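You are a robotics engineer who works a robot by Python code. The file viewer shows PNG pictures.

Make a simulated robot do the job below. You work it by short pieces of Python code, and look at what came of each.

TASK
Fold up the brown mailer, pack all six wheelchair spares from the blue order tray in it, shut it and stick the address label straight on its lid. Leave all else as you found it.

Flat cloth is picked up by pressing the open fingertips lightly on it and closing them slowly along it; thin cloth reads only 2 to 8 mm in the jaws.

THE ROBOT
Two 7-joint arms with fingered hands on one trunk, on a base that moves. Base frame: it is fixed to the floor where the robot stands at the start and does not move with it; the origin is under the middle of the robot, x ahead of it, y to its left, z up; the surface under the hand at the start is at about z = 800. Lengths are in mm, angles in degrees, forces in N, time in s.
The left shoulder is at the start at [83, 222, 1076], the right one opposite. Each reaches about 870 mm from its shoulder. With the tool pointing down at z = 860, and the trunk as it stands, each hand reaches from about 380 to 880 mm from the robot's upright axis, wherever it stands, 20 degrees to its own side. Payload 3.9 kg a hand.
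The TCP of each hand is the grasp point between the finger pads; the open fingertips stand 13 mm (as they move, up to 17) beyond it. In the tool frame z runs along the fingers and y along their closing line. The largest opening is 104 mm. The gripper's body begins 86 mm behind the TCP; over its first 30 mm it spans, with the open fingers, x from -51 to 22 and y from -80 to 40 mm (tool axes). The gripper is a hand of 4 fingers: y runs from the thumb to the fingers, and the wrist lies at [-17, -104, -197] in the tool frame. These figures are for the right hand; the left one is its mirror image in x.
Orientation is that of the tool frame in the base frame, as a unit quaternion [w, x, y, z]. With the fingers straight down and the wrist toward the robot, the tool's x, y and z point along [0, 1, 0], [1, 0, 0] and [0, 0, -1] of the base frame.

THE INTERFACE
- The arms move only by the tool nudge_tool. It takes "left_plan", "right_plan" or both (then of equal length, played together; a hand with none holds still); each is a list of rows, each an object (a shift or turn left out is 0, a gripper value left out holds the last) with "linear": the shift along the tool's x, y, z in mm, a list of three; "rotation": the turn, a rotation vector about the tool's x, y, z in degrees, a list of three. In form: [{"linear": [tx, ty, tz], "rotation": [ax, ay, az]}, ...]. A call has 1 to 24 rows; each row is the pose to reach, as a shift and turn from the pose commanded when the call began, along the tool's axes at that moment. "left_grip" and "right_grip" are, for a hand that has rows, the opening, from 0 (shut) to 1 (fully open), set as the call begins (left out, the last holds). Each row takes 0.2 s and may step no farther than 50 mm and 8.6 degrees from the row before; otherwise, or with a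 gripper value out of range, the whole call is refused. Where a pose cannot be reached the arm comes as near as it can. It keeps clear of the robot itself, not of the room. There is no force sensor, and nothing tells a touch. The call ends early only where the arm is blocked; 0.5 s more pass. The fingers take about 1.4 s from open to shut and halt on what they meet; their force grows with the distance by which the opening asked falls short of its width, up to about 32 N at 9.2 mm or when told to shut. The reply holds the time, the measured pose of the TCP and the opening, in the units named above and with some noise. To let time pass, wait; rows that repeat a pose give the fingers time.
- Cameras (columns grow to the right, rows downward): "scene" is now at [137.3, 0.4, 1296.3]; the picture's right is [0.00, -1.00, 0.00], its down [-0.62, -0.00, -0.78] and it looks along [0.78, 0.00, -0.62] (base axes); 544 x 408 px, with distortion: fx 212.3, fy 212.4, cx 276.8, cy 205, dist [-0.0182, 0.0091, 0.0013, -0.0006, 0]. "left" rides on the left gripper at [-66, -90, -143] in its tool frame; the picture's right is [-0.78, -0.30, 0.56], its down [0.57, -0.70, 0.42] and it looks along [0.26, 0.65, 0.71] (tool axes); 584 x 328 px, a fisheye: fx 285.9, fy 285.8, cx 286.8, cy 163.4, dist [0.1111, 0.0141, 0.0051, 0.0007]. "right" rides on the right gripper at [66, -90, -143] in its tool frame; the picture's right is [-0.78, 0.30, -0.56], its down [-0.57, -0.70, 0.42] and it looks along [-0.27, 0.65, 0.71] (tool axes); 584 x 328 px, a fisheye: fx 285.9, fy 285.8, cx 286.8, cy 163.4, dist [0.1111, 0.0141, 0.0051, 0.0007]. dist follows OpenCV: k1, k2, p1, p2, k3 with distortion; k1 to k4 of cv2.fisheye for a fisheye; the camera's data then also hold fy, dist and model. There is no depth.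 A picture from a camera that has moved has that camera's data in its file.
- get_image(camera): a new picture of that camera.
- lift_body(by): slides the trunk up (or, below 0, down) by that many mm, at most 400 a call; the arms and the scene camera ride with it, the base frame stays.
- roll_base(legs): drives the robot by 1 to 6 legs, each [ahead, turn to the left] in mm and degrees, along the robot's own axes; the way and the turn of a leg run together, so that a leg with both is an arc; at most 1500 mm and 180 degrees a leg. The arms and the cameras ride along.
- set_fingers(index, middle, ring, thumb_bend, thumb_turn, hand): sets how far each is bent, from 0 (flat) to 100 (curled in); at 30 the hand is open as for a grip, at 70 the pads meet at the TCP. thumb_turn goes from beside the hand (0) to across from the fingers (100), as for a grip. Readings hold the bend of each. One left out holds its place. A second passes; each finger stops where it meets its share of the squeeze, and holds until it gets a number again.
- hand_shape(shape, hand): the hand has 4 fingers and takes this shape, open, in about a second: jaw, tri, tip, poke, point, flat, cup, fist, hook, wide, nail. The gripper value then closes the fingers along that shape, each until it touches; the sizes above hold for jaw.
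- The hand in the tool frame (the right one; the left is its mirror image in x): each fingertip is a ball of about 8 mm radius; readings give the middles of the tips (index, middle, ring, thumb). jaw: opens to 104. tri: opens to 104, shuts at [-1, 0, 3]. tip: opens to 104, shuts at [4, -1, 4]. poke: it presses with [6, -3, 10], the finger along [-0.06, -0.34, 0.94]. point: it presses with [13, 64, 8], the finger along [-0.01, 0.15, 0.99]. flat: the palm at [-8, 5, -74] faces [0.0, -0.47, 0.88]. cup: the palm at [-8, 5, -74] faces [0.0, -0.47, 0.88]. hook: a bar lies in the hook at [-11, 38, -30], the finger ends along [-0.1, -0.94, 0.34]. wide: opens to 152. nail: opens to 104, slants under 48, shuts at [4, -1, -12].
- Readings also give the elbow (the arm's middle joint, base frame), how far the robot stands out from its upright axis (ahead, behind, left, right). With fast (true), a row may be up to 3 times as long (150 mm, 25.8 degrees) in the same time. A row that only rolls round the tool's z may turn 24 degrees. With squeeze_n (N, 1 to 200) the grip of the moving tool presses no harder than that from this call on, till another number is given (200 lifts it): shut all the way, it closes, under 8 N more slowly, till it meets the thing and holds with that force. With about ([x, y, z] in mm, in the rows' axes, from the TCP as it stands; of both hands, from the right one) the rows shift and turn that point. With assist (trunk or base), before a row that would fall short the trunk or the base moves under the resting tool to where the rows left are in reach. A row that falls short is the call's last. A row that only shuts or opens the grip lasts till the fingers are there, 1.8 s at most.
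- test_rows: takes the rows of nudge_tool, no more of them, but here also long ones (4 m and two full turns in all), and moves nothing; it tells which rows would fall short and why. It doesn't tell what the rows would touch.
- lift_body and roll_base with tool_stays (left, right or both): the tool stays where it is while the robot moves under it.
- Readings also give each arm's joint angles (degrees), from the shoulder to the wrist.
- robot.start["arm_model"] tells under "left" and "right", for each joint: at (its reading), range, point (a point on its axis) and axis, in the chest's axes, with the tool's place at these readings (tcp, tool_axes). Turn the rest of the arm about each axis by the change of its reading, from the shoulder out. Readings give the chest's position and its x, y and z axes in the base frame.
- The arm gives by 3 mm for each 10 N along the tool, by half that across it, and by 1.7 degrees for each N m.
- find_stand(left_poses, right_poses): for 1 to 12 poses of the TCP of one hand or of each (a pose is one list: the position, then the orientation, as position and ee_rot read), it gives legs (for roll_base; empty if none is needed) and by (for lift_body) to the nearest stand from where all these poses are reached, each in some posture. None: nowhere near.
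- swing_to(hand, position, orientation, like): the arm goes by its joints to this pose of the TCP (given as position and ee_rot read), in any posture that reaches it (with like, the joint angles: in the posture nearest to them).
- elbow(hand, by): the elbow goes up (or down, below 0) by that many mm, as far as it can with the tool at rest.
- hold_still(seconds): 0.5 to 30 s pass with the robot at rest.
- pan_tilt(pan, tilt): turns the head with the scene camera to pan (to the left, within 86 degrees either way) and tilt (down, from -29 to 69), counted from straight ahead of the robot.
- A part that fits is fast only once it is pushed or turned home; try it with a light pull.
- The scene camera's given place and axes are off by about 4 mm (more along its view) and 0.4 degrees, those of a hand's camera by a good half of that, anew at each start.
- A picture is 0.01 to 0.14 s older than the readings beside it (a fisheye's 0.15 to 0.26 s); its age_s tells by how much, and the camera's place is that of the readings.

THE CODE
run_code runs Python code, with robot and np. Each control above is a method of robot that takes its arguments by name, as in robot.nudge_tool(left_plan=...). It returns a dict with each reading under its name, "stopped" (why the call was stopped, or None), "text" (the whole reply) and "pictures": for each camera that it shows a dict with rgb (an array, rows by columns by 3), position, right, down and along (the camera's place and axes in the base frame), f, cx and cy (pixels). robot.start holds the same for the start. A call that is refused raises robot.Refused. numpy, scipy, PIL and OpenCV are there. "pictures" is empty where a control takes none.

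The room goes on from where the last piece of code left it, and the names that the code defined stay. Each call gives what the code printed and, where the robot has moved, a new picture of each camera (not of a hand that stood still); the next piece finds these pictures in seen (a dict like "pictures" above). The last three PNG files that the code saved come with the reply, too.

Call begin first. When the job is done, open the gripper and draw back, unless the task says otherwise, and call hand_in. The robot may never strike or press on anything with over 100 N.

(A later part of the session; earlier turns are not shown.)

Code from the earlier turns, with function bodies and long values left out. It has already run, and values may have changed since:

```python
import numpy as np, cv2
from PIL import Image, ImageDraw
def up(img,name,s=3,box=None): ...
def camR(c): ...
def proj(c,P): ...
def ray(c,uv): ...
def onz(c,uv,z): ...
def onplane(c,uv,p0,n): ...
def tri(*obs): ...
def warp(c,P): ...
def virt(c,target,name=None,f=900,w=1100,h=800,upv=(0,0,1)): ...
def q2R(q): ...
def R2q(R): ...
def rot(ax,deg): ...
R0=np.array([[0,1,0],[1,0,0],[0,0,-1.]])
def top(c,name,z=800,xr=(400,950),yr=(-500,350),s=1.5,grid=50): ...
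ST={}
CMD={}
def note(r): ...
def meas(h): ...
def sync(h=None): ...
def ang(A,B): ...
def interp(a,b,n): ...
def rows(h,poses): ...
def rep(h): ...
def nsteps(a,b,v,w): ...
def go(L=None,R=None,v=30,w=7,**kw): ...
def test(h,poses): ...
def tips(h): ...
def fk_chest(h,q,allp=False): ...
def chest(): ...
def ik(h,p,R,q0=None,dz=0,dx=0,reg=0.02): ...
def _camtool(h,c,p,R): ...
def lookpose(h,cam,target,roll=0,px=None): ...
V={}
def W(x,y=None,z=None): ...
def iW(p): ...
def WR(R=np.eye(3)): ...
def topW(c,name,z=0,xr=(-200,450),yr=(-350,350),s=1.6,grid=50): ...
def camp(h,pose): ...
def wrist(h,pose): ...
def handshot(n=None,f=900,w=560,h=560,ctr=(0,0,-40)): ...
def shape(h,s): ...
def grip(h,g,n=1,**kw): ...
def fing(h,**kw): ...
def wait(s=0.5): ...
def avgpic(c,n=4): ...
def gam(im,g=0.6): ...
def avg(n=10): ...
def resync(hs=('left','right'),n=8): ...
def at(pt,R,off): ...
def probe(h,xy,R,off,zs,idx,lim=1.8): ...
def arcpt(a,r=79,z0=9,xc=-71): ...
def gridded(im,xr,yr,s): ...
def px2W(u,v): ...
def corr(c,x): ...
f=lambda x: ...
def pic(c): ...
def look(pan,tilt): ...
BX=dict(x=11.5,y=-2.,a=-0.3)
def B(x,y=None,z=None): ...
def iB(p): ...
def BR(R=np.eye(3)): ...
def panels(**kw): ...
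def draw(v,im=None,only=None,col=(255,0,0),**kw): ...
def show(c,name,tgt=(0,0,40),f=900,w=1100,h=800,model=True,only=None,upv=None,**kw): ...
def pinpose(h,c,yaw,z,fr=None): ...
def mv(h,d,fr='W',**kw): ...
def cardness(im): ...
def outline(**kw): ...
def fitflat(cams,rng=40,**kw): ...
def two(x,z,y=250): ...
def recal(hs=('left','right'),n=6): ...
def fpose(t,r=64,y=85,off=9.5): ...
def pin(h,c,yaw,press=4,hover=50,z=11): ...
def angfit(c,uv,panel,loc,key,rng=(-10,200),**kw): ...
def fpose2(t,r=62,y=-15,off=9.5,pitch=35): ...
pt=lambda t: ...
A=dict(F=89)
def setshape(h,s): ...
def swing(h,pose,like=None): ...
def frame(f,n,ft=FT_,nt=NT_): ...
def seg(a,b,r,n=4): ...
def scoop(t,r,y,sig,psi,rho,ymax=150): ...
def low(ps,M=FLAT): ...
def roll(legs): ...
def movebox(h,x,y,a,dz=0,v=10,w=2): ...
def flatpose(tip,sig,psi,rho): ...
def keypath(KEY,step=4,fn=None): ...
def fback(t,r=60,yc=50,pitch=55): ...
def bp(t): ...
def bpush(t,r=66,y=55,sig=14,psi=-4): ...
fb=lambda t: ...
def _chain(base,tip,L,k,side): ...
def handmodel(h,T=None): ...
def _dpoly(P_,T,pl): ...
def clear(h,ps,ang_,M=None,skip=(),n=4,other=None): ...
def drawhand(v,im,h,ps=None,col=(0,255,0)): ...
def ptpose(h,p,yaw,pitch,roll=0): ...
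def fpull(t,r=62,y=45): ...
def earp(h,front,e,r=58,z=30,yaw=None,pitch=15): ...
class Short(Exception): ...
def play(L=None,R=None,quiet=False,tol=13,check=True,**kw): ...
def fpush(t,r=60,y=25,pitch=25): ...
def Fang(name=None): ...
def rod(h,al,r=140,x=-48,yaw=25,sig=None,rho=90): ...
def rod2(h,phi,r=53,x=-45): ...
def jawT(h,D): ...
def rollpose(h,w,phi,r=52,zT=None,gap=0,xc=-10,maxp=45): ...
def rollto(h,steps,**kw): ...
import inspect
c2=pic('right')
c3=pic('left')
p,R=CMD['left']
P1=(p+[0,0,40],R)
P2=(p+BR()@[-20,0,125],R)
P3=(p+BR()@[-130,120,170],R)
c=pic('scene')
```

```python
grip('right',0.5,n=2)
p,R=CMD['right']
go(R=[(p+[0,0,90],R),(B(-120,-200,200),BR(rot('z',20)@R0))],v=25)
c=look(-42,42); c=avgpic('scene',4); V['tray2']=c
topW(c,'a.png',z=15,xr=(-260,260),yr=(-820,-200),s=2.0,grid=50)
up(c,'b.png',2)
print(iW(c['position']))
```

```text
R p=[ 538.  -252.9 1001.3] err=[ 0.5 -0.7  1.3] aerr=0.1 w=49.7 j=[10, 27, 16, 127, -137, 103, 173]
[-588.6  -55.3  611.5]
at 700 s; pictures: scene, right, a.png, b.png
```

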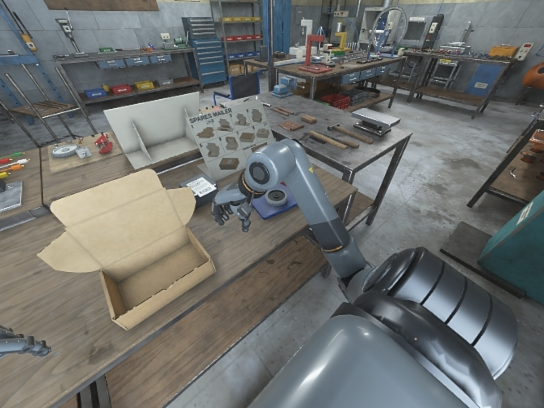

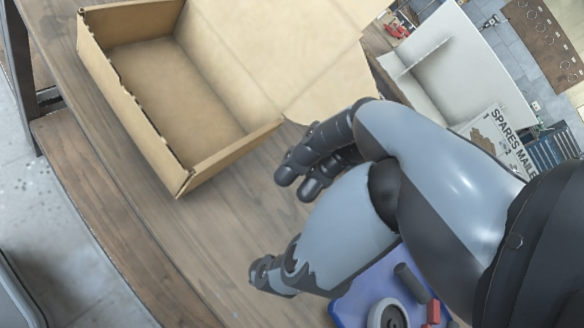

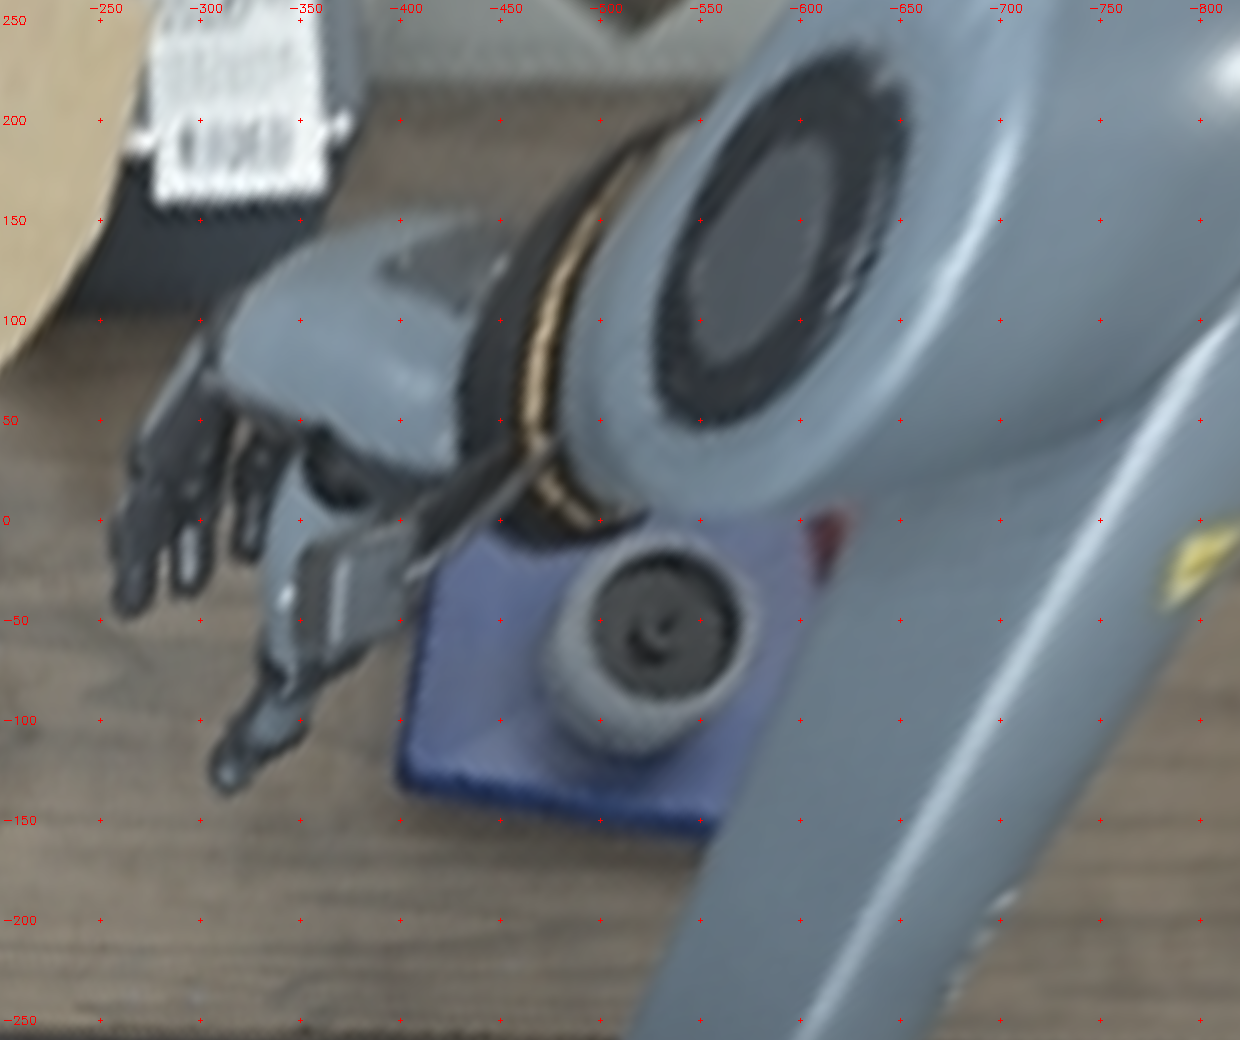

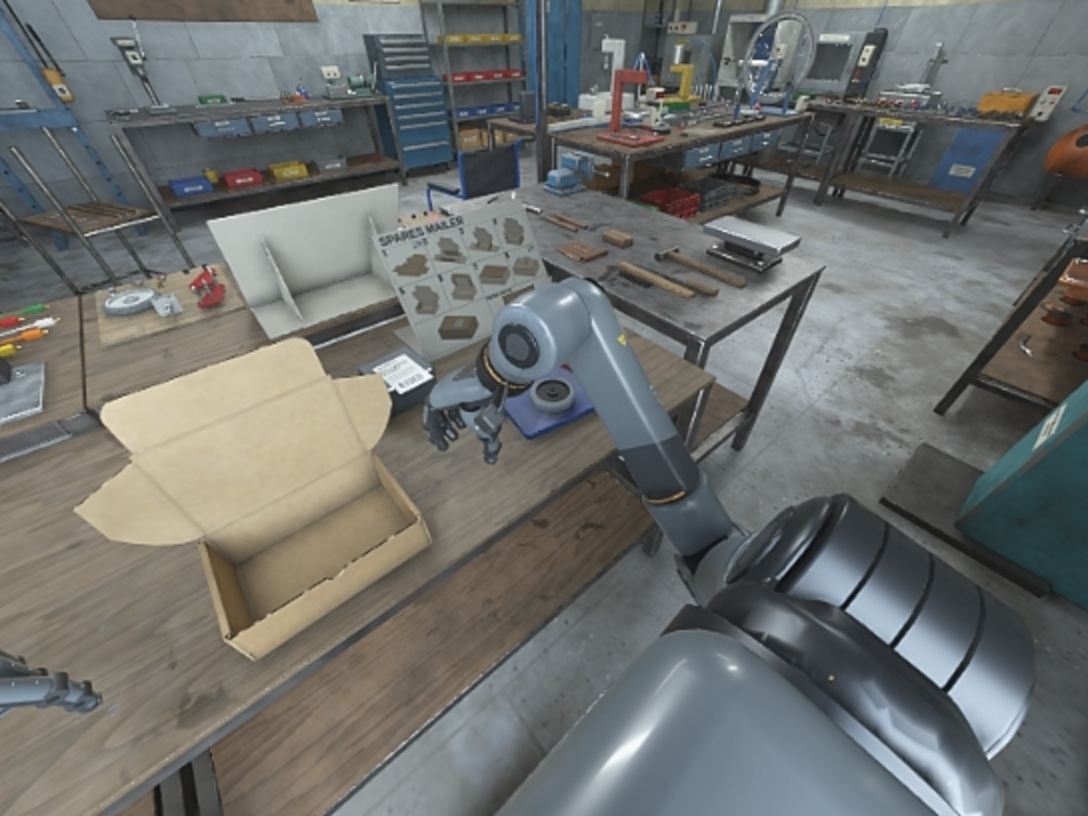

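```python
topW(V['tray'],'a.png',z=15,xr=(-220,200),yr=(-820,-360),s=2.2,grid=50)
print(iW(V['tray']['position']))
def ikW(h,ps,base,q0,dz=0):
    # base=(Wx,Wy,heading rel. W)
    c,Rc=chest(); cb=W(base[0],base[1],0); cb[2]=c[2]+dz; Rb=WR(rot('z',base[2]))
    p=c+Rc@(Rb.T@(ps[0]-cb)); R=Rc@Rb.T@ps[1]
    return ik(h,p,R,q0=q0)
print(iW(chest()[0]))
qN=[40,45,-5,100,45,-100,35]; qF=[30,40,-20,100,-130,100,170]
for base in [(-698,0,0),(-620,0,0),(-620,-200,0),(-640,-100,-20)]:
    print(base)
    for nm,p,yaw in [('wheel',(-60,-520,15),-15),('far',(60,-720,15),-40),('far2',(75,-550,15),0),('box',(-115,20,20),0),('boxup',(-115,20,150),0)]:
        ps=(W(*p),WR(rot('z',yaw)@R0))
        for q0 in (qN,qF):
            q,e=ikW('right',ps,base,q0); print('  ',nm,q.round(),round(e,1),end='')
        print()
```

```text
[-123.4 -477.6  299.7]
[-697.6   -0.9  393.3]
(-698, 0, 0)
   wheel [ 20.  45.  -7.  72.  36. -56.  16.] 0.0   wheel [  22.   46.    7.   56. -136.   54.  172.] 0.0
   far [  60.   50. -106.   21.   89.  -17.   51.] 92.2   far [  50.   47.   28.    7. -164.   24.  172.] 100.4
   far2 [ 59.  44. -58.  21.  91. -32. -19.] 45.6   far2 [  65.   46. -147.   18.   39.   26.  113.] 48.5
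   box [ 33.  15. -52.  91.   3. -79.  61.] 0.0   box [  14.   -4.   -3.   90. -164.   64.  172.] 81.6
   boxup [ 43.  17. -47. 102.  13. -96.  60.] 0.0   boxup [  24.   -5.    1.  101. -164.   84.  172.] 93.5
(-620, 0, 0)
   wheel [  3.  44.   3.  91.  34. -60.  17.] 0.0   wheel [   5.   42.   20.   77. -138.   60.  172.] 0.0
   far [ 56.  54. -85.  21.  90. -25.  32.] 43.5   far [  48.   50.   31.    8. -164.   30.  170.] 51.1
   far2 [ 49.  43. -15.  28.  61. -49. -26.] 0.1   far2 [  53.   44.   34.    4. -148.   45.  123.] 5.0
   box [ 25.  19. -57. 106.  -3. -86.  66.] 0.0   box [  -3.   -5.   -8.  107. -164.   65.  172.] 85.4
   boxup [  37.   20.  -52.  117.    9. -104.   65.] 0.0   boxup [   8.   -7.   -3.  119. -164.   87.  172.] 98.5
(-620, -200, 0)
   wheel [  4.  39. -18. 109.  13. -70.  45.] 0.0   wheel [   4.    9.   23.  103. -164.   73.  172.] 21.5
   far [ 32.  41. -18.  58.  20. -59.  48.] 0.0   far [  34.   30.   35.   46. -164.   55.  172.] 47.3
   far2 [ 29.  36. -20.  74.  33. -57.  17.] 0.0   far2 [  31.   35.   -2.   60. -142.   57.  172.] 0.0
   box [ 45. -11. -67.  68.   1. -84.  80.] 0.0   box [   9.  -18.  -15.   80. -164.   48.  172.] 134.6
   boxup [ 57.  -8. -60.  81.  11. -99.  77.] 0.0   boxup [  18.  -19.  -13.   93. -164.   69.  172.] 153.4
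(-640, -100, -20)
   wheel [ 32.  28. -31.  80.  23. -62.  29.] 0.0   wheel [  29.   13.    7.   72. -164.   65.  172.] 4.6
   far [  72.   25. -115.   21.   89.  -24.   55.] 55.4   far [  64.   26.   17.    4. -164.   25.  172.] 67.9
   far2 [ 71.  18. -76.  21.  90. -32.  -6.] 22.9   far2 [  65.   15.   26.    8. -163.   37.  139.] 30.2
   box [ 46. -16. -71.  66.   4. -75.  68.] 0.0   box [  21.  -19.  -25.   69. -164.   54.  172.] 106.0
   boxup [ 59. -14. -64.  79.  15. -90.  67.] 0.0   boxup [  30.  -21.  -20.   81. -164.   73.  172.] 120.7
at 700 s; pictures: a.png
```

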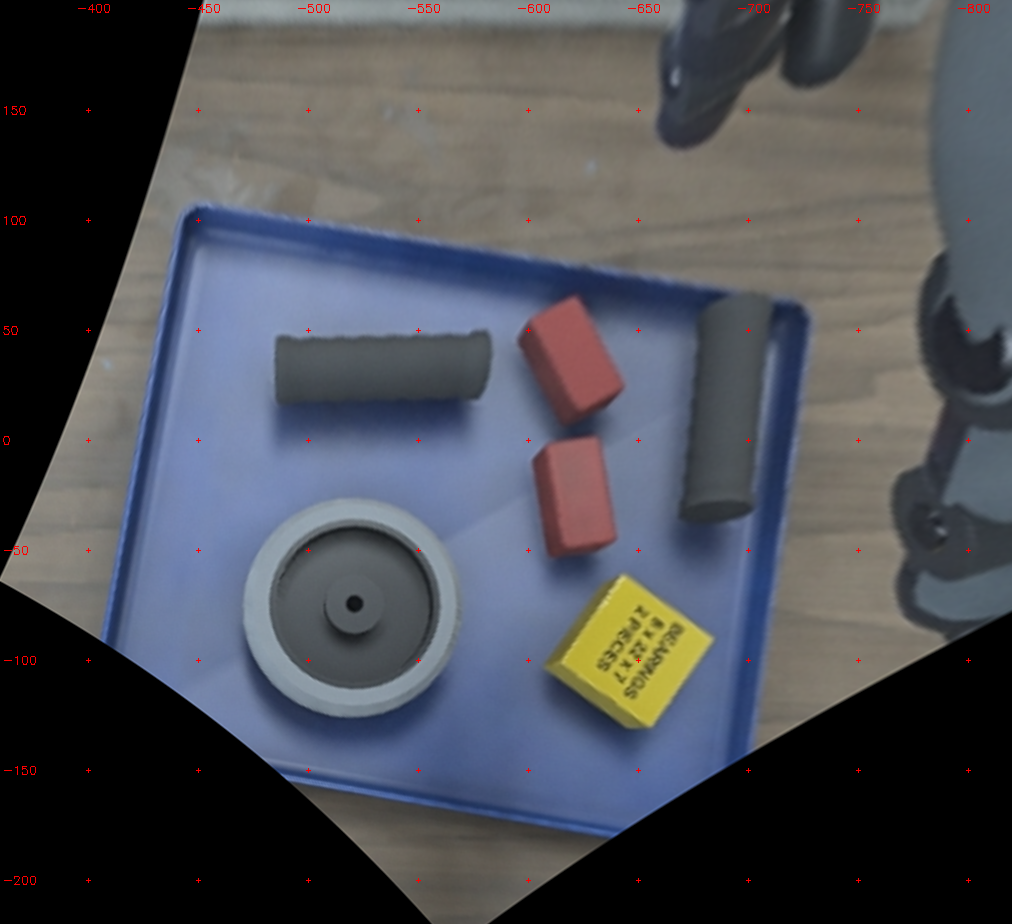

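```python
go(R=(W(-270,-420,260),WR(rot('z',20)@R0)),L=(W(-270,260,240),CMD['left'][1]),v=35)
swing('right',(W(-230,-450,240),WR(rot('z',0)@rot('y',-20)@R0)),like=[10,45,-5,120,30,-80,35])
print(ST['stands out'])
```

```text
L p=[ 394.6  208.8 1038.9] err=[-0.2 -1.  -1.1] aerr=0.2 w=76.5 j=[32, 105, -39, 111, -41, 64, 104]
R p=[ 543.8 -453.7 1062.2] err=[0.7 0.1 2.2] aerr=0.3 w=49.7 j=[1, 48, 42, 111, -110, 102, 157]
swing None R p=[ 588.1 -474.6 1039.4] err=[-0.6 -0.3 -0.6] aerr=0.2 w=49.7 j=[-37, 62, 36, 135, 56, -49, 22]
[520.0, 235.0, 572.0, 549.0]
at 707 s; pictures: scene, right, left
```

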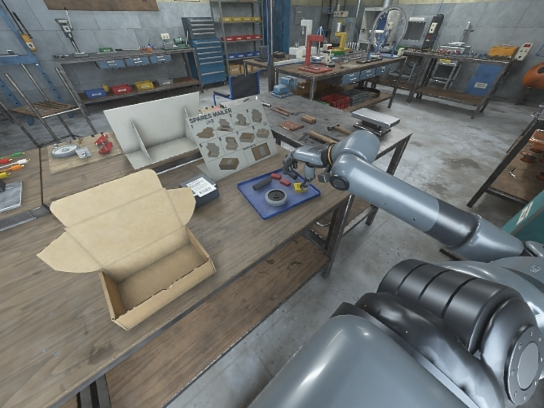

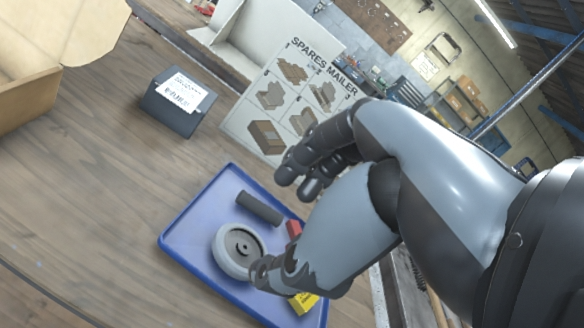

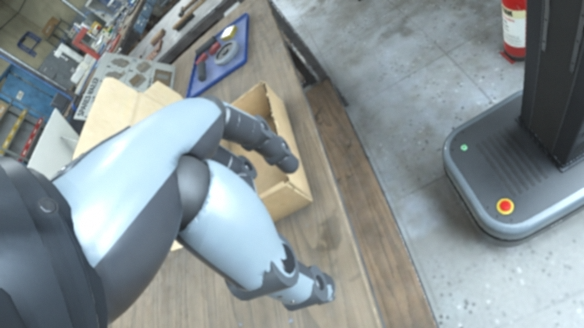

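```python
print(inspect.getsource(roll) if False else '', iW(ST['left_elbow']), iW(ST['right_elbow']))
roll([[0,-90],[190,0],[0,90],[85,0]])
print(iW(chest()[0]),ST['robot x, y, heading'],ST['stopped'])
print(rep('left'),rep('right'))
c=look(-10,52)
```

```text
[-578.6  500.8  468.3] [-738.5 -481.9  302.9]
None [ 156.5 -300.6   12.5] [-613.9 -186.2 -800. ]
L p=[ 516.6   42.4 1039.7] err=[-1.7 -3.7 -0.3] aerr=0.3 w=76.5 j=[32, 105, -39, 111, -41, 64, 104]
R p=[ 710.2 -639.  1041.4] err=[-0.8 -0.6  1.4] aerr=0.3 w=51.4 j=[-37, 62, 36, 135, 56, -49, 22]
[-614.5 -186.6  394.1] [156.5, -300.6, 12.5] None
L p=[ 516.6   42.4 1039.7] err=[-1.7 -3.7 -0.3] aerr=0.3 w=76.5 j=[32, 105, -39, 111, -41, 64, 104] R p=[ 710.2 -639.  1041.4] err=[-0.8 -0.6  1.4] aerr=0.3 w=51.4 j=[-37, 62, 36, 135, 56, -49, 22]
at 718 s; pictures: scene, right, left
```

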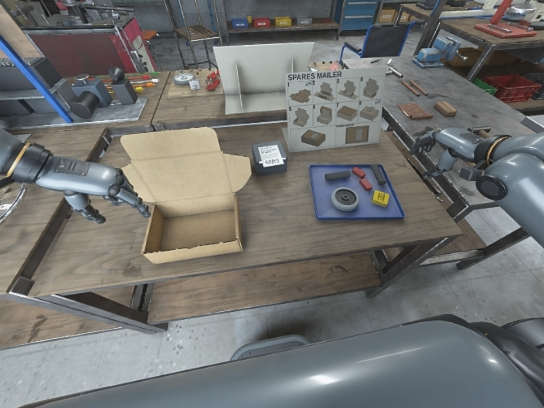

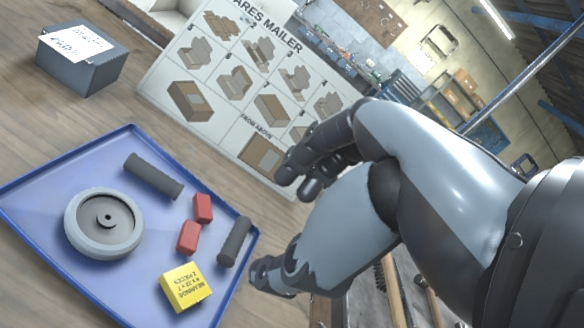

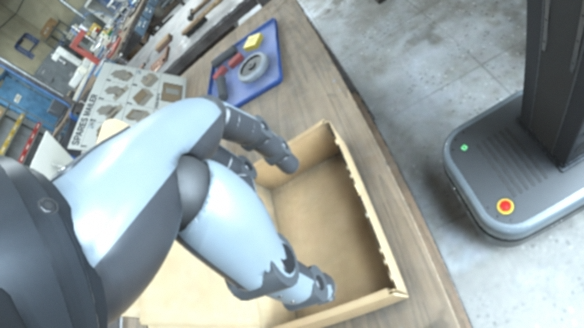

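```python
T1=avgpic('right',3)
ps=lookpose('right',W(-130,-600,270),W(-10,-590,10),roll=0)
print(iW(ps[0]),ik('right',*ps))
go(L=(W(-280,200,220),CMD['left'][1]),v=35)
go(R=ps,v=35); wait(0.5)
T2=avgpic('right',3)
print(iW(T1['position']),iW(T2['position']))
topW(T1,'a.png',z=20,xr=(-190,120),yr=(-760,-400),s=3.0,grid=25)
topW(T2,'b.png',z=20,xr=(-190,120),yr=(-760,-400),s=3.0,grid=25)
```

```text
[ -52.9 -671.   121. ] (array([  6.4,  64. ,  -1.3, 101.4,  56.3, -68.5,  13.9]), 0.0161432424852472)
L p=[ 398.4  146.6 1020.6] err=[ 0.3 -2.5  0.6] aerr=0.3 w=76.5 j=[29, 136, -65, 117, -15, 64, 60]
R p=[ 812.  -654.5  920.7] err=[ 2.3 -3.1 -0.3] aerr=0.3 w=51.4 j=[8, 80, -14, 102, 67, -56, 21]
[-281.8 -571.3  344.3] [-130.  -600.9  268.6]
at 722 s; pictures: scene, right, left, a.png, b.png
```

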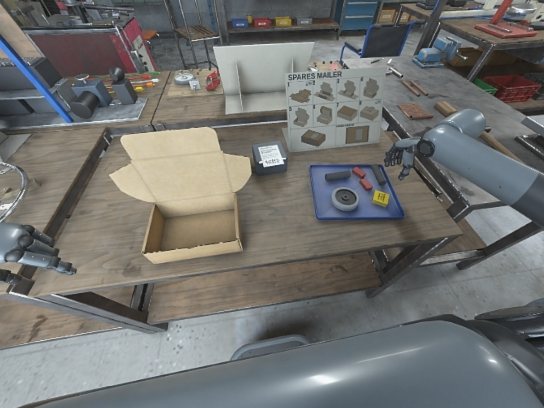

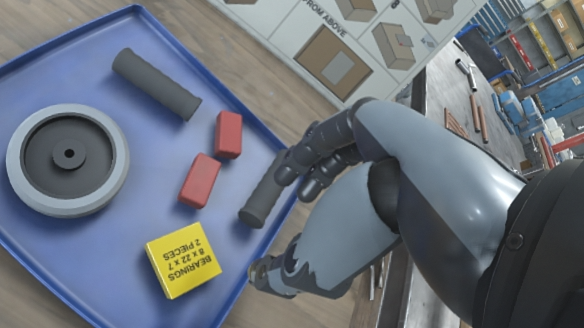

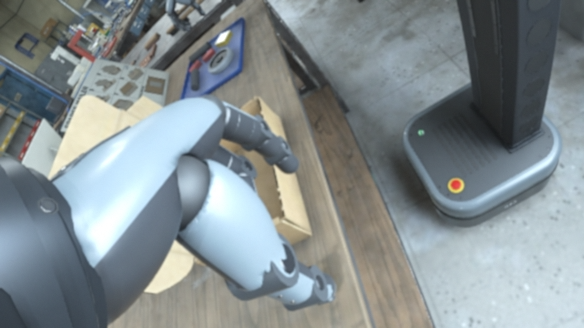

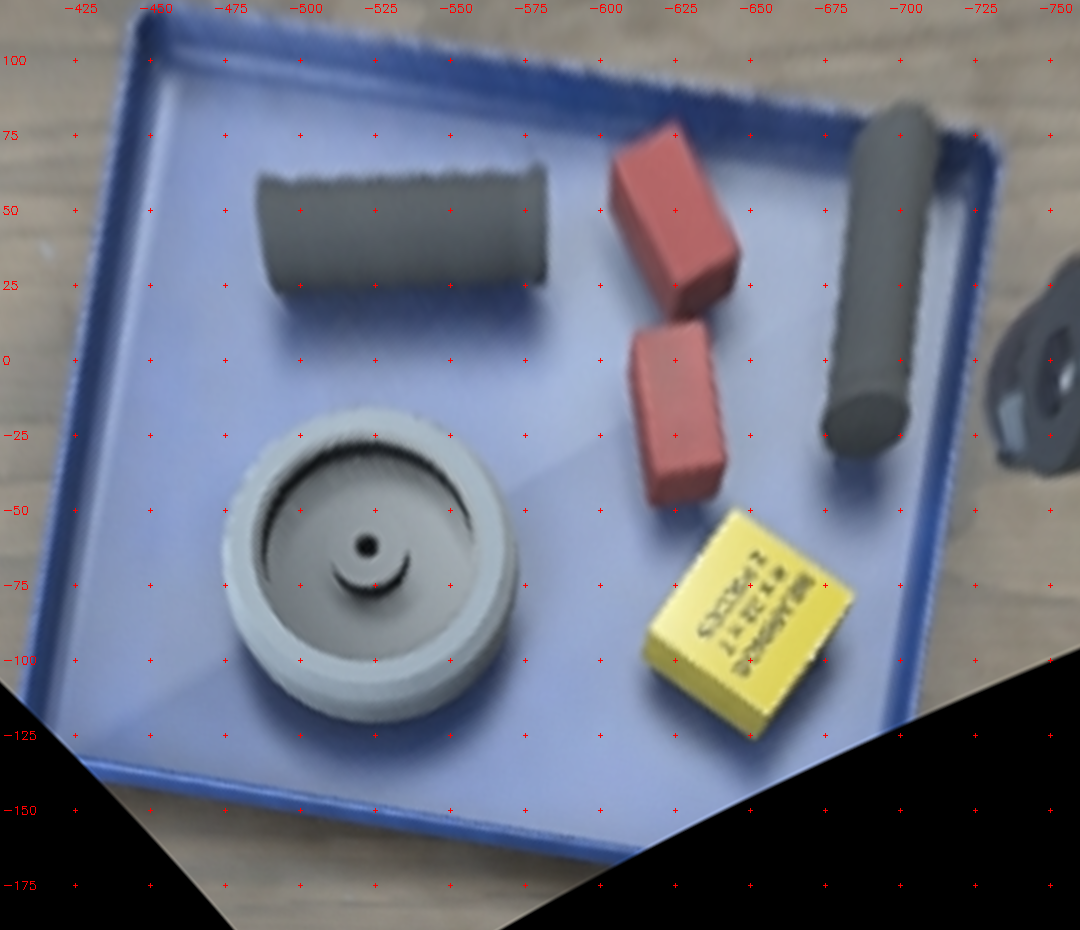

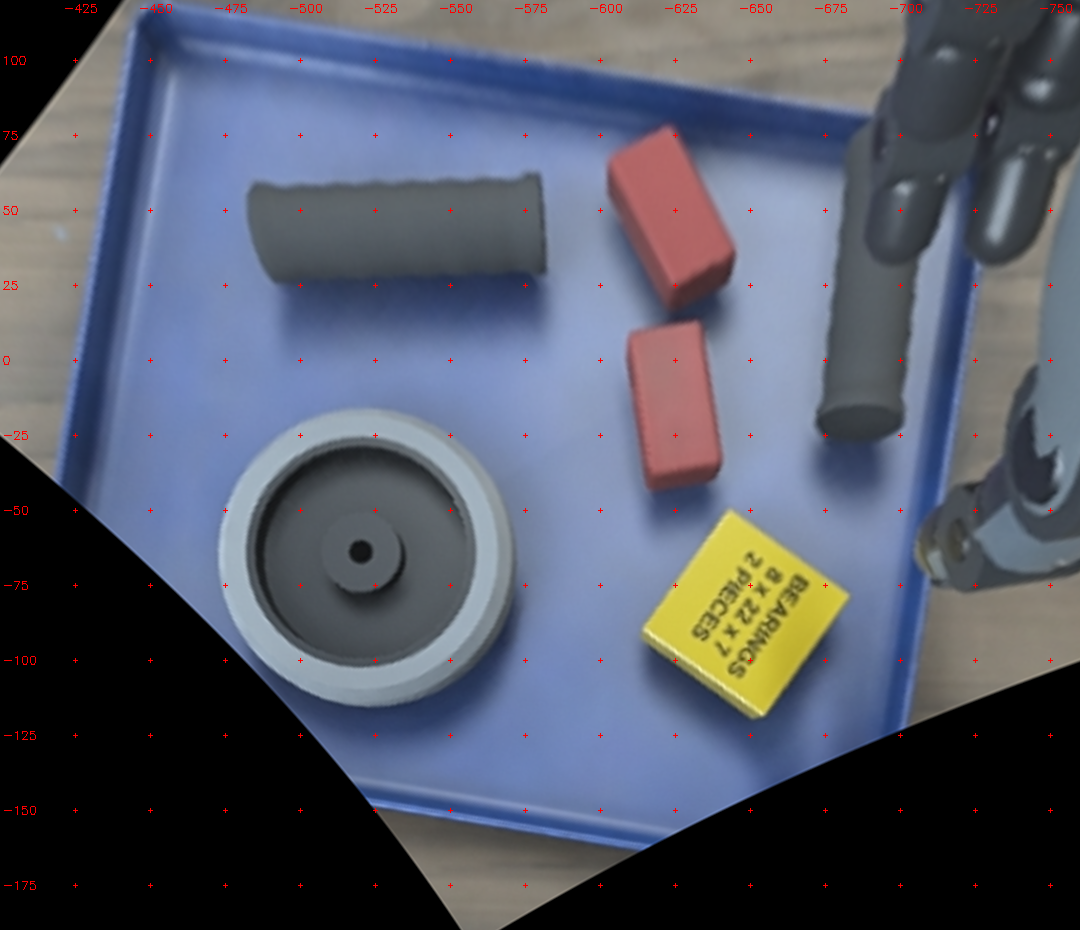

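```python
def tw(c,uv,z=20,xr=(-190,120),yr=(-760,-400),s=3.0):
    return (c,proj(c,W(xr[1]-uv[1]/s,yr[1]-uv[0]/s,z)))
def tri2(a,b):
    p,e=tri(tw(T1,a),tw(T2,b)); return iW(p),e
for nm,a,b in [('hub',(367,546),(361,552)),('y1',(737,508),(731,510)),('y2',(853,595),(850,595)),('y3',(760,710),(763,712)),('y4',(647,631),(643,632)),
  ('b11',(613,158),(610,160)),('b12',(674,122),(668,127)),('b13',(738,250),(733,252)),('b14',(678,288),(675,285)),
  ('b21',(636,332),(630,333)),('b22',(703,321),(699,322)),('b23',(724,455),(720,461)),('b24',(655,472),(650,473)),
  ('g2end',(866,424),(860,421)),('g1r',(545,225),(543,224)),('traycorner',(145,10),(143,12))]:
    print(nm,*tri2(a,b))
c=avgpic('scene',3); show(c,'a.png',(0,0,100),f=1100,**A)
topW(c,'b.png',z=20,xr=(-190,120),yr=(-760,-400),s=3.0,grid=25)
```

```text
hub [ -65.7 -522.7   25.8] [0.5, 0.5]
y1 [ -50.7 -644.3   22. ] [0.9, 0.9]
y2 [ -78.3 -683.9   19.9] [0.5, 0.5]
y3 [-117.4 -653.5   21.4] [0.5, 0.5]
y4 [ -90.9 -614.9   21.1] [0.6, 0.6]
b11 [  63.9 -603.6   23.3] [0.4, 0.4]
b12 [  70.8 -622.7   27.9] [0.8, 0.8]
b13 [  34.1 -644.6   22.7] [0.8, 0.8]
b14 [  26.4 -625.8   17.6] [0.6, 0.6]
b21 [   7.4 -610.8   22.5] [0.9, 0.9]
b22 [  11.7 -633.4   21.5] [0.6, 0.6]
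b23 [ -35.8 -639.6   25.3] [0.5, 0.5]
b24 [ -38.4 -617.3   21.5] [0.8, 0.8]
g2end [ -18.8 -688.9   16.6] [1.0, 1.0]
g1r [  45.3 -581.3   19.8] [0.4, 0.4]
traycorner [ 113.8 -449.1   22.3] [0.1, 0.1]
at 722 s; pictures: a.png, b.png
```

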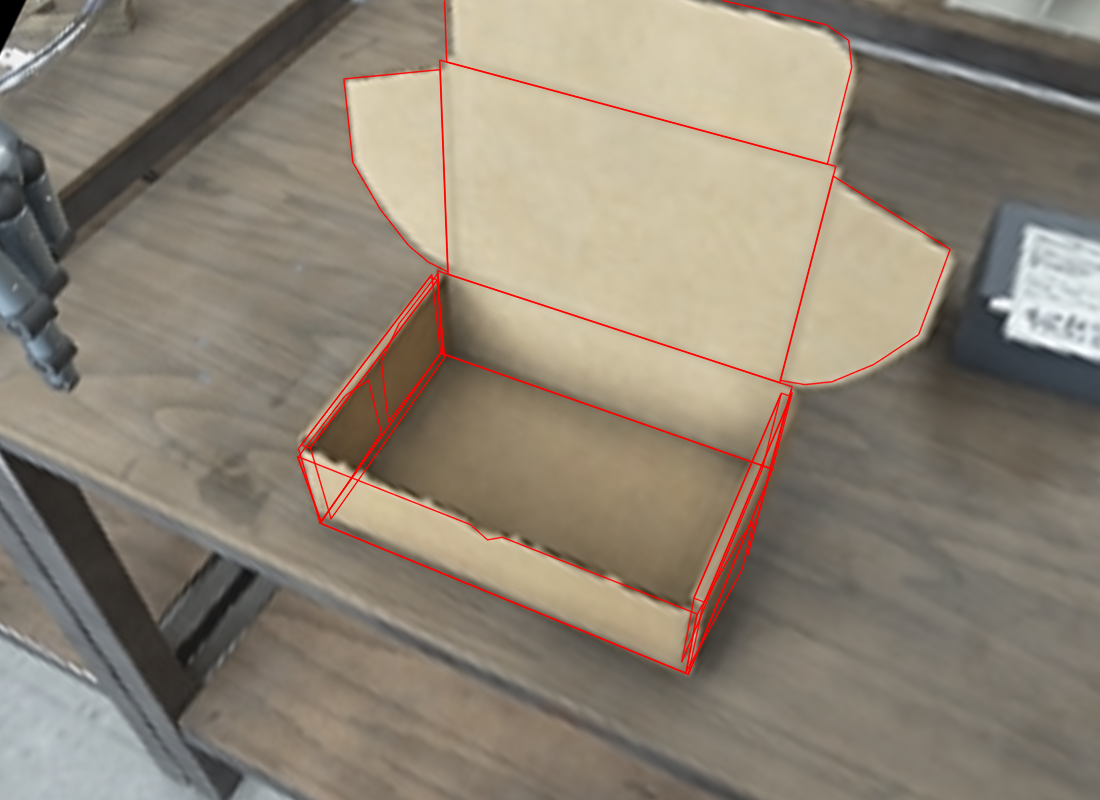

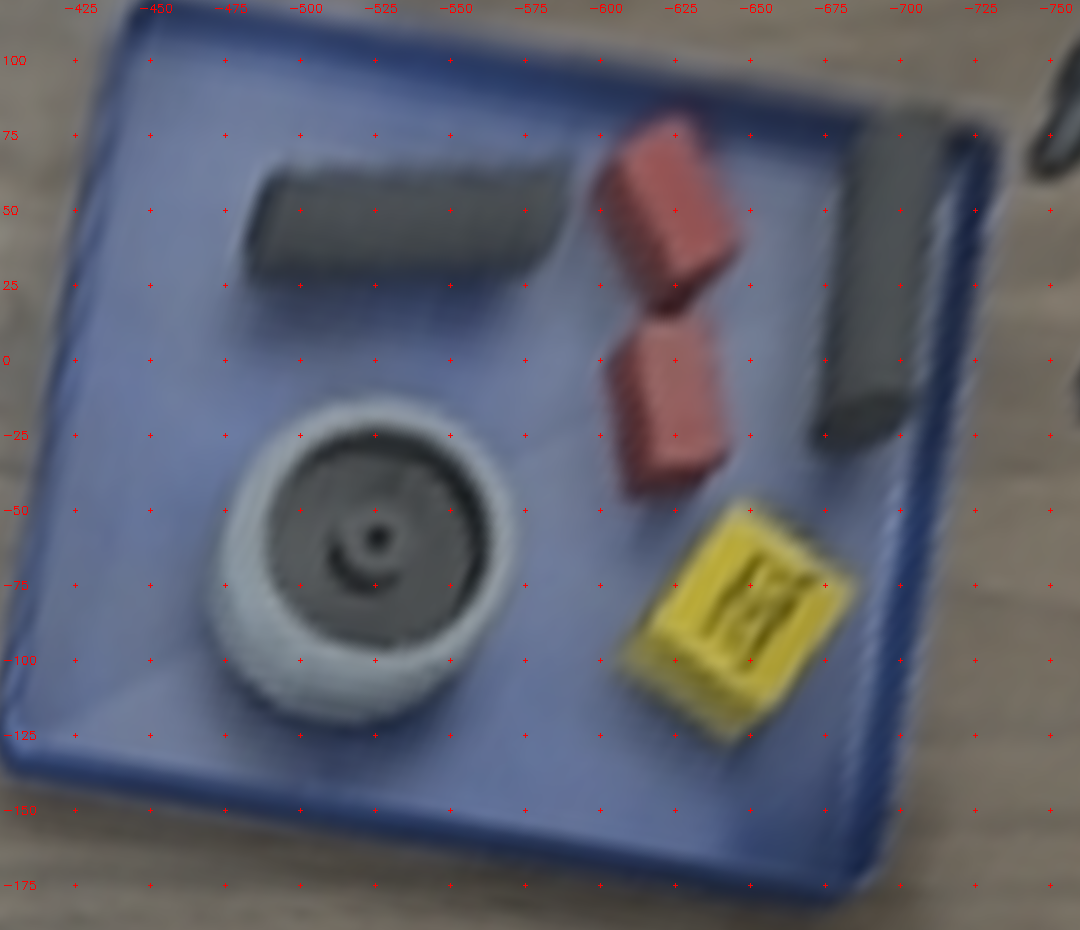

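```python
BX.update(x=-112.5,y=-22,a=1.0); A.update(F=89,B=87,LID=-2)
IT=dict(wheel=(-66,-522),yel=(-84.3,-649),b1=(48.5,-624),b2=(-13.8,-625),g1=(42,-533),g2=(28,-693))
def gpose(h,p,R,T=None):
    T=np.array(ST[h+'_fingertips'] if T is None else T); m=(T[3]+(T[0]+T[1])/2)/2
    return at(p,R,np.array([0,m[1],m[2]]))
setshape('right','wide'); grip('right',122/152,n=2); print(ST['right_grip_width'],ST['right_fingertips'])
Rw=WR(rot('z',20)@R0)
ps=gpose('right',W(-66,-522,15),Rw)
go(R=(ps[0]+[0,0,90],Rw),v=30); recal(('right',)); go(R=(ps[0]+[0,0,45],Rw),v=15)
wait(0.5); c=pic('right'); v=virt(c,W(-66,-522,20),'a.png',f=600)
for x,y,yaw in [(5,48,45),(5,45,60),(5,45,75),(0,45,20)]:
    q=gpose('right',B(x,y,16),BR(rot('z',yaw)@R0)); print(x,y,yaw,clear('right',q,A,other=CMD['left']),ik('right',*q))
```

```text
right wide [14.0, 16.0, 13.0, 0.0, 96.0] [[14.5, 82.4, -14.0], [-11.3, 84.4, -12.6], [-37.1, 82.3, -17.1], [0.2, -84.4, -14.7]]
122.6 [[13.3, 68.3, -3.2], [-11.0, 69.1, -0.9], [-36.5, 68.9, -5.5], [1.1, -69.8, -3.6]]
R p=[ 766.4 -509.3  901.7] err=[ 1.5 -0.8 -0.5] aerr=0.1 w=122.6 j=[8, 74, -19, 117, 61, -52, 17]
recal right [-0.7 -0.8 -0.1] [0.7 0.4 0.9] 0.16
R p=[ 766.  -508.8  856.8] err=[ 1.1 -0.3 -0.4] aerr=0.5 w=122.6 j=[7, 70, -23, 114, 57, -48, 15]
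5 48 45 [(-7, 'B', 'ringM'), (2, 'IL', 'idxM'), (2, 'base', 'midT'), (6, 'table', 'midT')] (array([ 47.2,   4.5, -68. ,  81.4,  23.5, -60.3,  37.2]), 0.05015088684307256)
5 45 60 [(-4, 'IL', 'idxM'), (1, 'EBL', 'idxM'), (2, 'B', 'ringM'), (2, 'SL', 'idxM')] (array([ 46.4,   4.9, -63.4,  81. ,  34.5, -57.6,  14.9]), 0.01848621232937908)
5 45 75 [(-8, 'IL', 'idxM'), (-3, 'EBL', 'idxM'), (-2, 'SL', 'idxM'), (2, 'base', 'midT')] (array([ 49.5,   5.2, -61.3,  77.9,  49.3, -56.8,  -6.1]), 0.01944726771636167)
0 45 20 [(-6, 'B', 'ringM'), (2, 'base', 'midT'), (4, 'F', 'thM'), (6, 'table', 'midT')] (array([ 47.5,   0.8, -72. ,  79.6,  11. , -72.7,  66.4]), 0.02777390069187554)
at 733 s; pictures: scene, right, a.png
```

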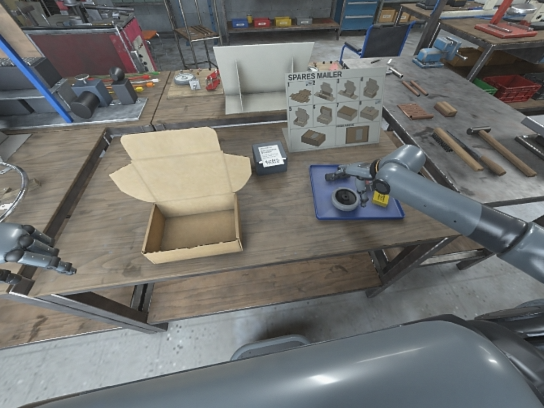

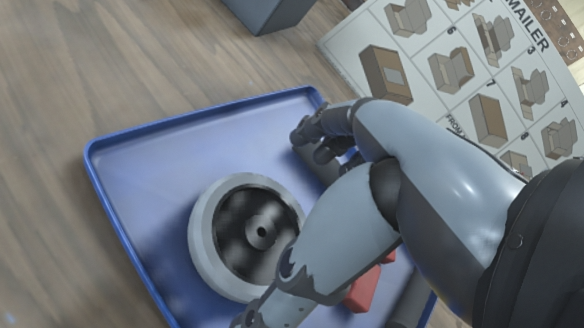

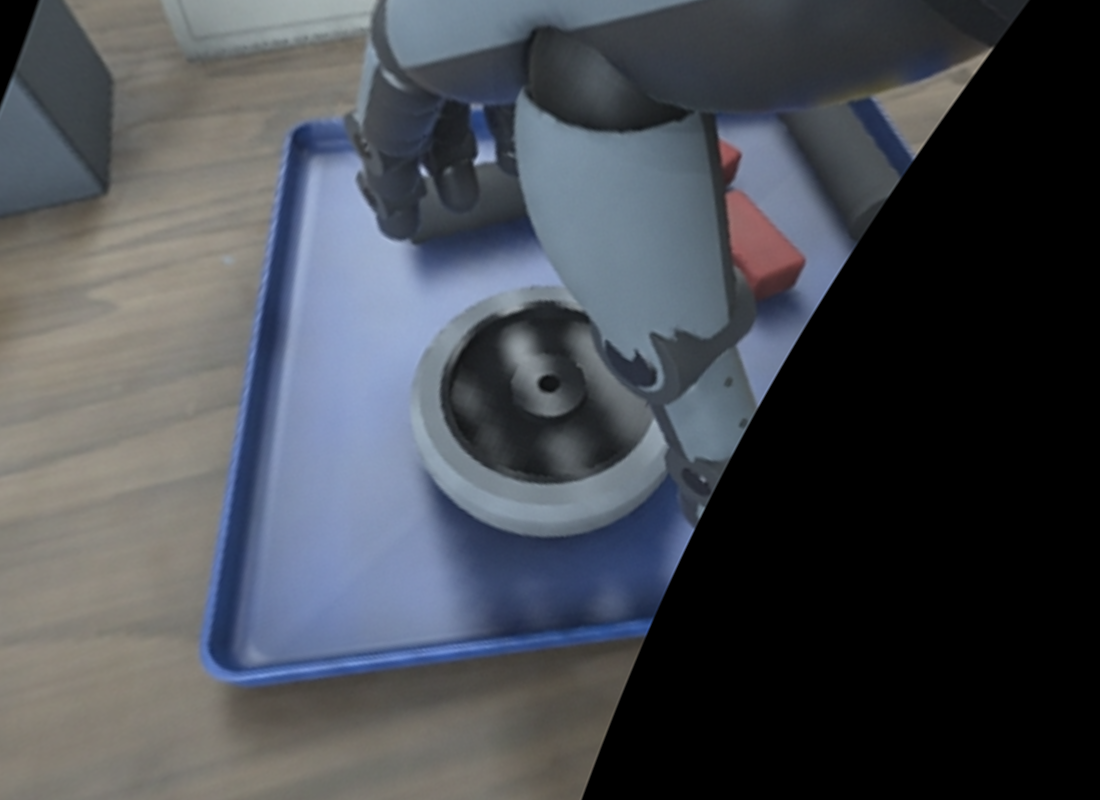

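```python
grip('right',114/152,n=2); print(ST['right_grip_width'],ST['right_fingertips'])
go(R=(W(-66,-522,18.5),Rw),v=8); print(iW(tips('right')))
grip('right',0.0,n=2,squeeze_n=18); wait(0.5); print(ST['right_grip_width'],iW(tips('right')))
go(R=(W(-66,-522,45),Rw),v=8); go(R=(W(-66,-522,80),Rw),v=15); print(ST['right_grip_width'],ST['right_fingertips'])
c=pic('right'); v=virt(c,W(-66,-522,70),'a.png',f=500)
for x,y,yaw in [(0,45,45),(0,42,55),(0,38,75),(-3,45,30)]:
    q=(B(x,y,19),BR(rot('z',yaw)@R0)); print(x,y,yaw,clear('right',q,A,other=CMD['left']),clear('right',q,A,M=handmodel('right',jawT('right',122)),n=2))
```

```text
116.1 [[13.8, 64.4, -0.5], [-11.6, 65.0, 0.9], [-35.2, 64.6, -2.6], [-0.4, -63.3, -0.8]]
R p=[ 765.5 -508.7  819.2] err=[1.  0.1 0.7] aerr=0.4 w=114.2 j=[7, 67, -26, 110, 53, -45, 14]
[[  -9.  -487.7   19.8]
 [   0.  -510.3   18.2]
 [   7.9 -532.5   21.7]
 [-125.6 -544.8   20.2]]
93.2 [[ -17.9 -491.1   14.3]
 [  -9.  -511.8   14.7]
 [  -6.  -536.1   19. ]
 [-115.5 -539.3   16.4]]
R p=[ 765.1 -508.5  844.8] err=[ 0.6  0.3 -0.2] aerr=0.4 w=93.3 j=[7, 69, -24, 112, 55, -47, 15]
R p=[ 766.5 -508.4  879.2] err=[ 2.   0.4 -0.8] aerr=0.3 w=93.3 j=[7, 72, -20, 115, 59, -50, 16]
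93.3 [[12.7, 55.5, 4.8], [-10.0, 56.3, 4.3], [-33.8, 50.7, 0.1], [0.5, -53.3, 3.1]]
0 45 45 [(3, 'base', 'idxT'), (6, 'table', 'idxT'), (8, 'B', 'ringM'), (14, 'IL', 'idxM')] [(3, 'base', 'midT'), (4, 'B', 'ringM')]
0 42 55 [(3, 'base', 'idxT'), (6, 'table', 'idxT'), (11, 'IL', 'idxM'), (13, 'B', 'ringM')] [(3, 'base', 'midT'), (7, 'table', 'midT')]
0 38 75 [(3, 'base', 'idxT'), (6, 'table', 'idxT'), (10, 'IL', 'idxM'), (15, 'EBL', 'idxM')] [(3, 'base', 'midT'), (7, 'IL', 'idxM')]
-3 45 30 [(3, 'base', 'idxT'), (6, 'table', 'idxT'), (9, 'B', 'ringM'), (17, 'LID', 'ringP')] [(3, 'base', 'midT'), (4, 'B', 'ringM')]
at 740 s; pictures: scene, right, a.png
```

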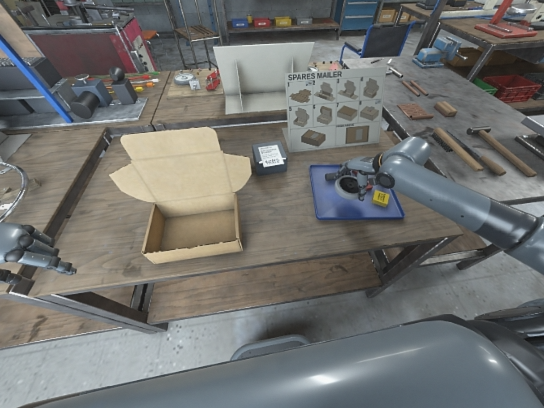

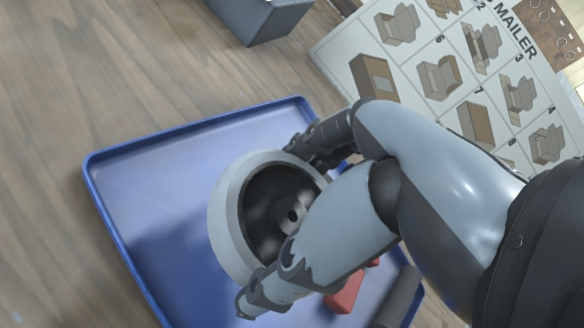

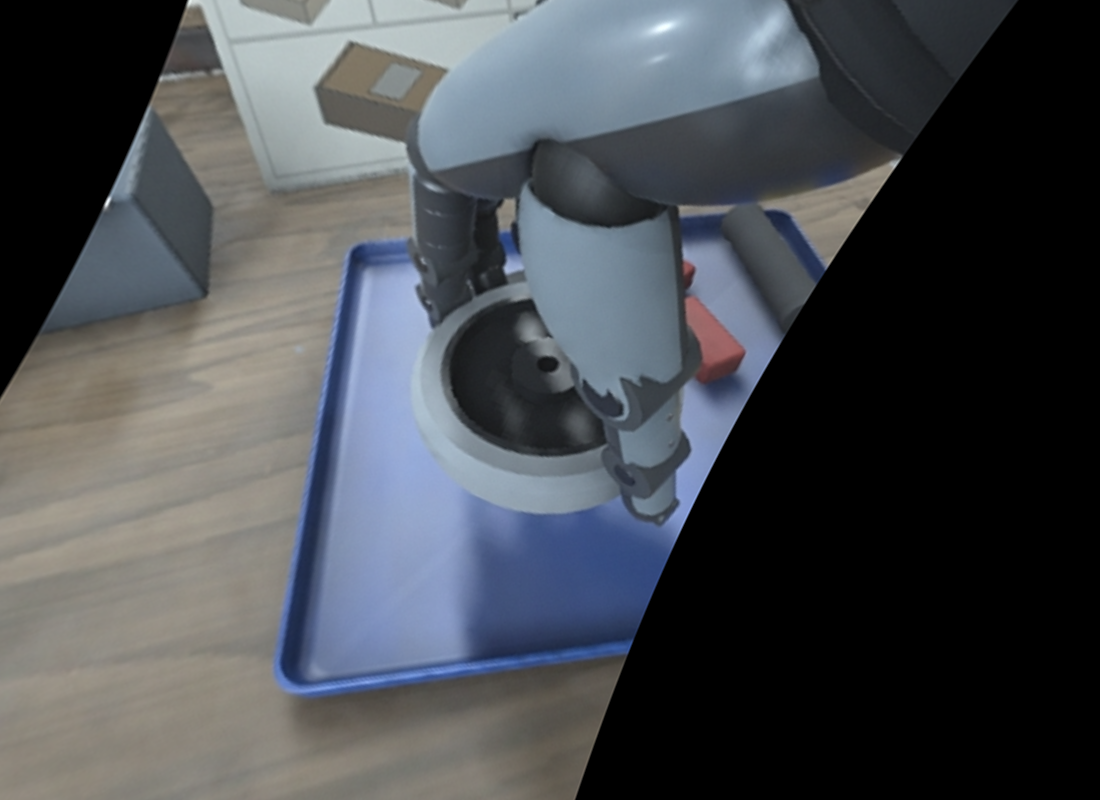

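```python
def chk(h,wps,n=5,**kw):
    last=CMD[h]; best=[]
    for ps in wps:
        for p_ in interp(last,ps,n): best.append(clear(h,p_,A,other=CMD['left' if h=='right' else 'right'],n=1,**kw)[0])
        last=ps
    return min(best)
Rp=BR(rot('z',55)@R0)
wps=[(W(-90,-500,135),Rw),(B(-35,-250,135),BR(rot('z',35)@R0)),(B(-30,42,135),Rp),(B(-2,42,115),Rp)]
print(chk('right',wps))
go(R=wps,v=30); wait(0.6)
c=pic('right'); v=show(c,None,(0,20,40),f=550,**A); Image.fromarray(v['im']).save('a.png')
```

```text
(21, 'LID', 'ringM')
R p=[596.8  10.9 911.9] err=[-1.4  1.6 -3.1] aerr=0.4 w=93.4 j=[57, 12, -64, 94, 40, -67, 29]
at 746 s; pictures: scene, right, a.png
```

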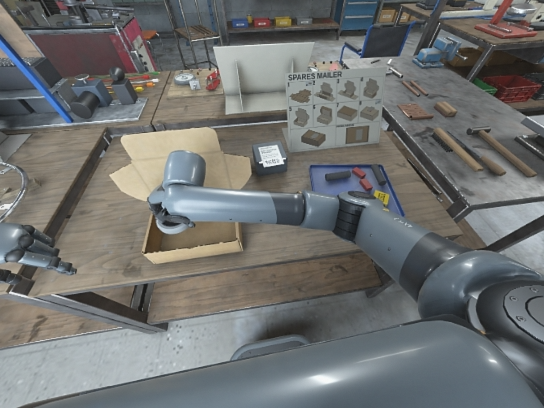

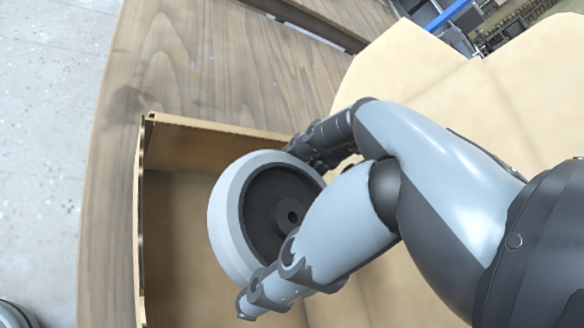

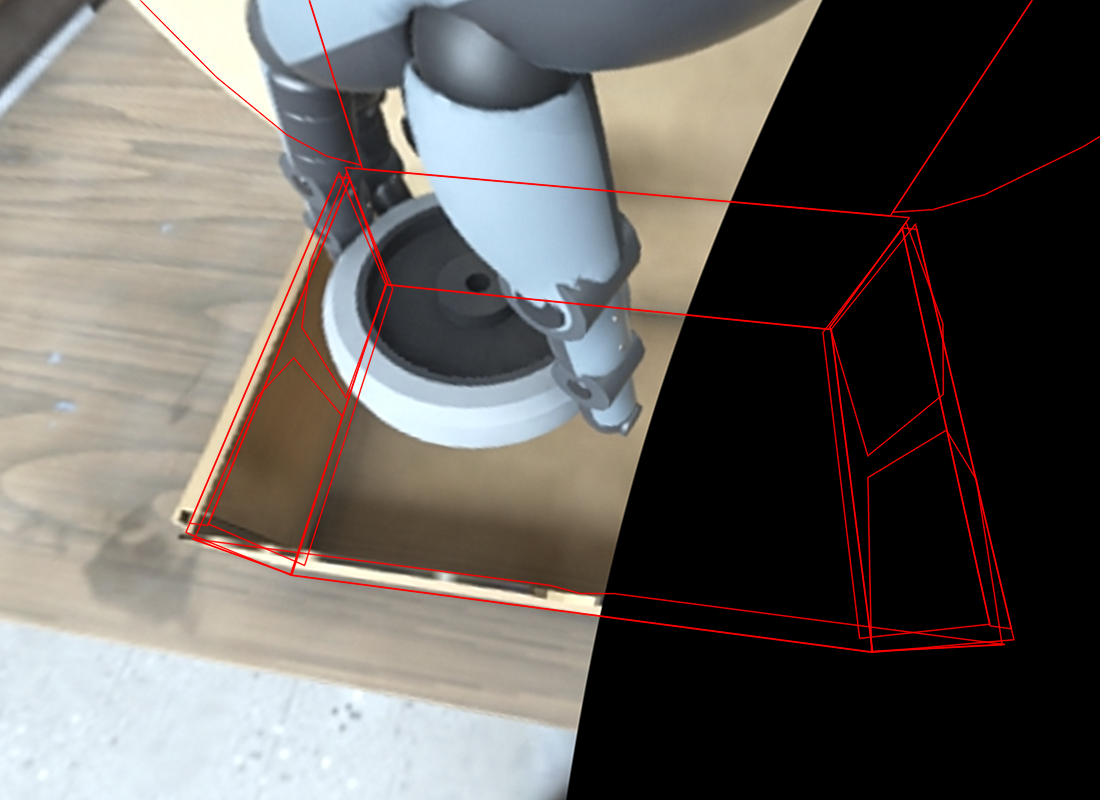

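```python
go(R=(B(0,44,60),Rp),v=15); recal(('right',),n=4)
go(R=(B(0,44,19.5),Rp),v=7); print(iB(meas('right')[0]),iB(tips('right'))[:,2])
grip('right',107/152,n=3); wait(0.4); print(ST['right_grip_width'])
go(R=(B(0,44,45),Rp),v=8,quiet=True); go(R=[(B(-5,40,115),Rp),(B(-45,-60,140),BR(rot('z',40)@R0))],v=25)
c=pic('right'); v=show(c,'a.png',(0,20,40),f=550,model=False)
```

```text
R p=[597.5  11.8 857.7] err=[-2.2  0.  -2.3] aerr=0.5 w=93.8 j=[53, 10, -68, 89, 36, -61, 28]
recal right [-2.3 -0.4 -2.1] [0.4 0.7 0.8] 0.41
R p=[600.3  11.1 819.1] err=[ 0.6 -0.7 -0.4] aerr=0.3 w=94.4 j=[51, 9, -70, 84, 34, -56, 28]
[ 0.5 43.2 19.1] [14.3 14.5 19.  16.1]
Traceback (most recent call last):
  File "code122", line 3, in <module>
    grip('right',107/152,n=3); wait(0.4); print(ST['right_grip_width'])
                               ~~~~^^^^^
  File "code15", line 2, in wait
    def wait(s=0.5): return note(robot.hold_still(seconds=s))
                                 ~~~~~~~~~~~~~~~~^^^^^^^^^^^
Refused: 0.4 is not a number from 0.5 to 30
at 753 s; pictures: scene, right
```

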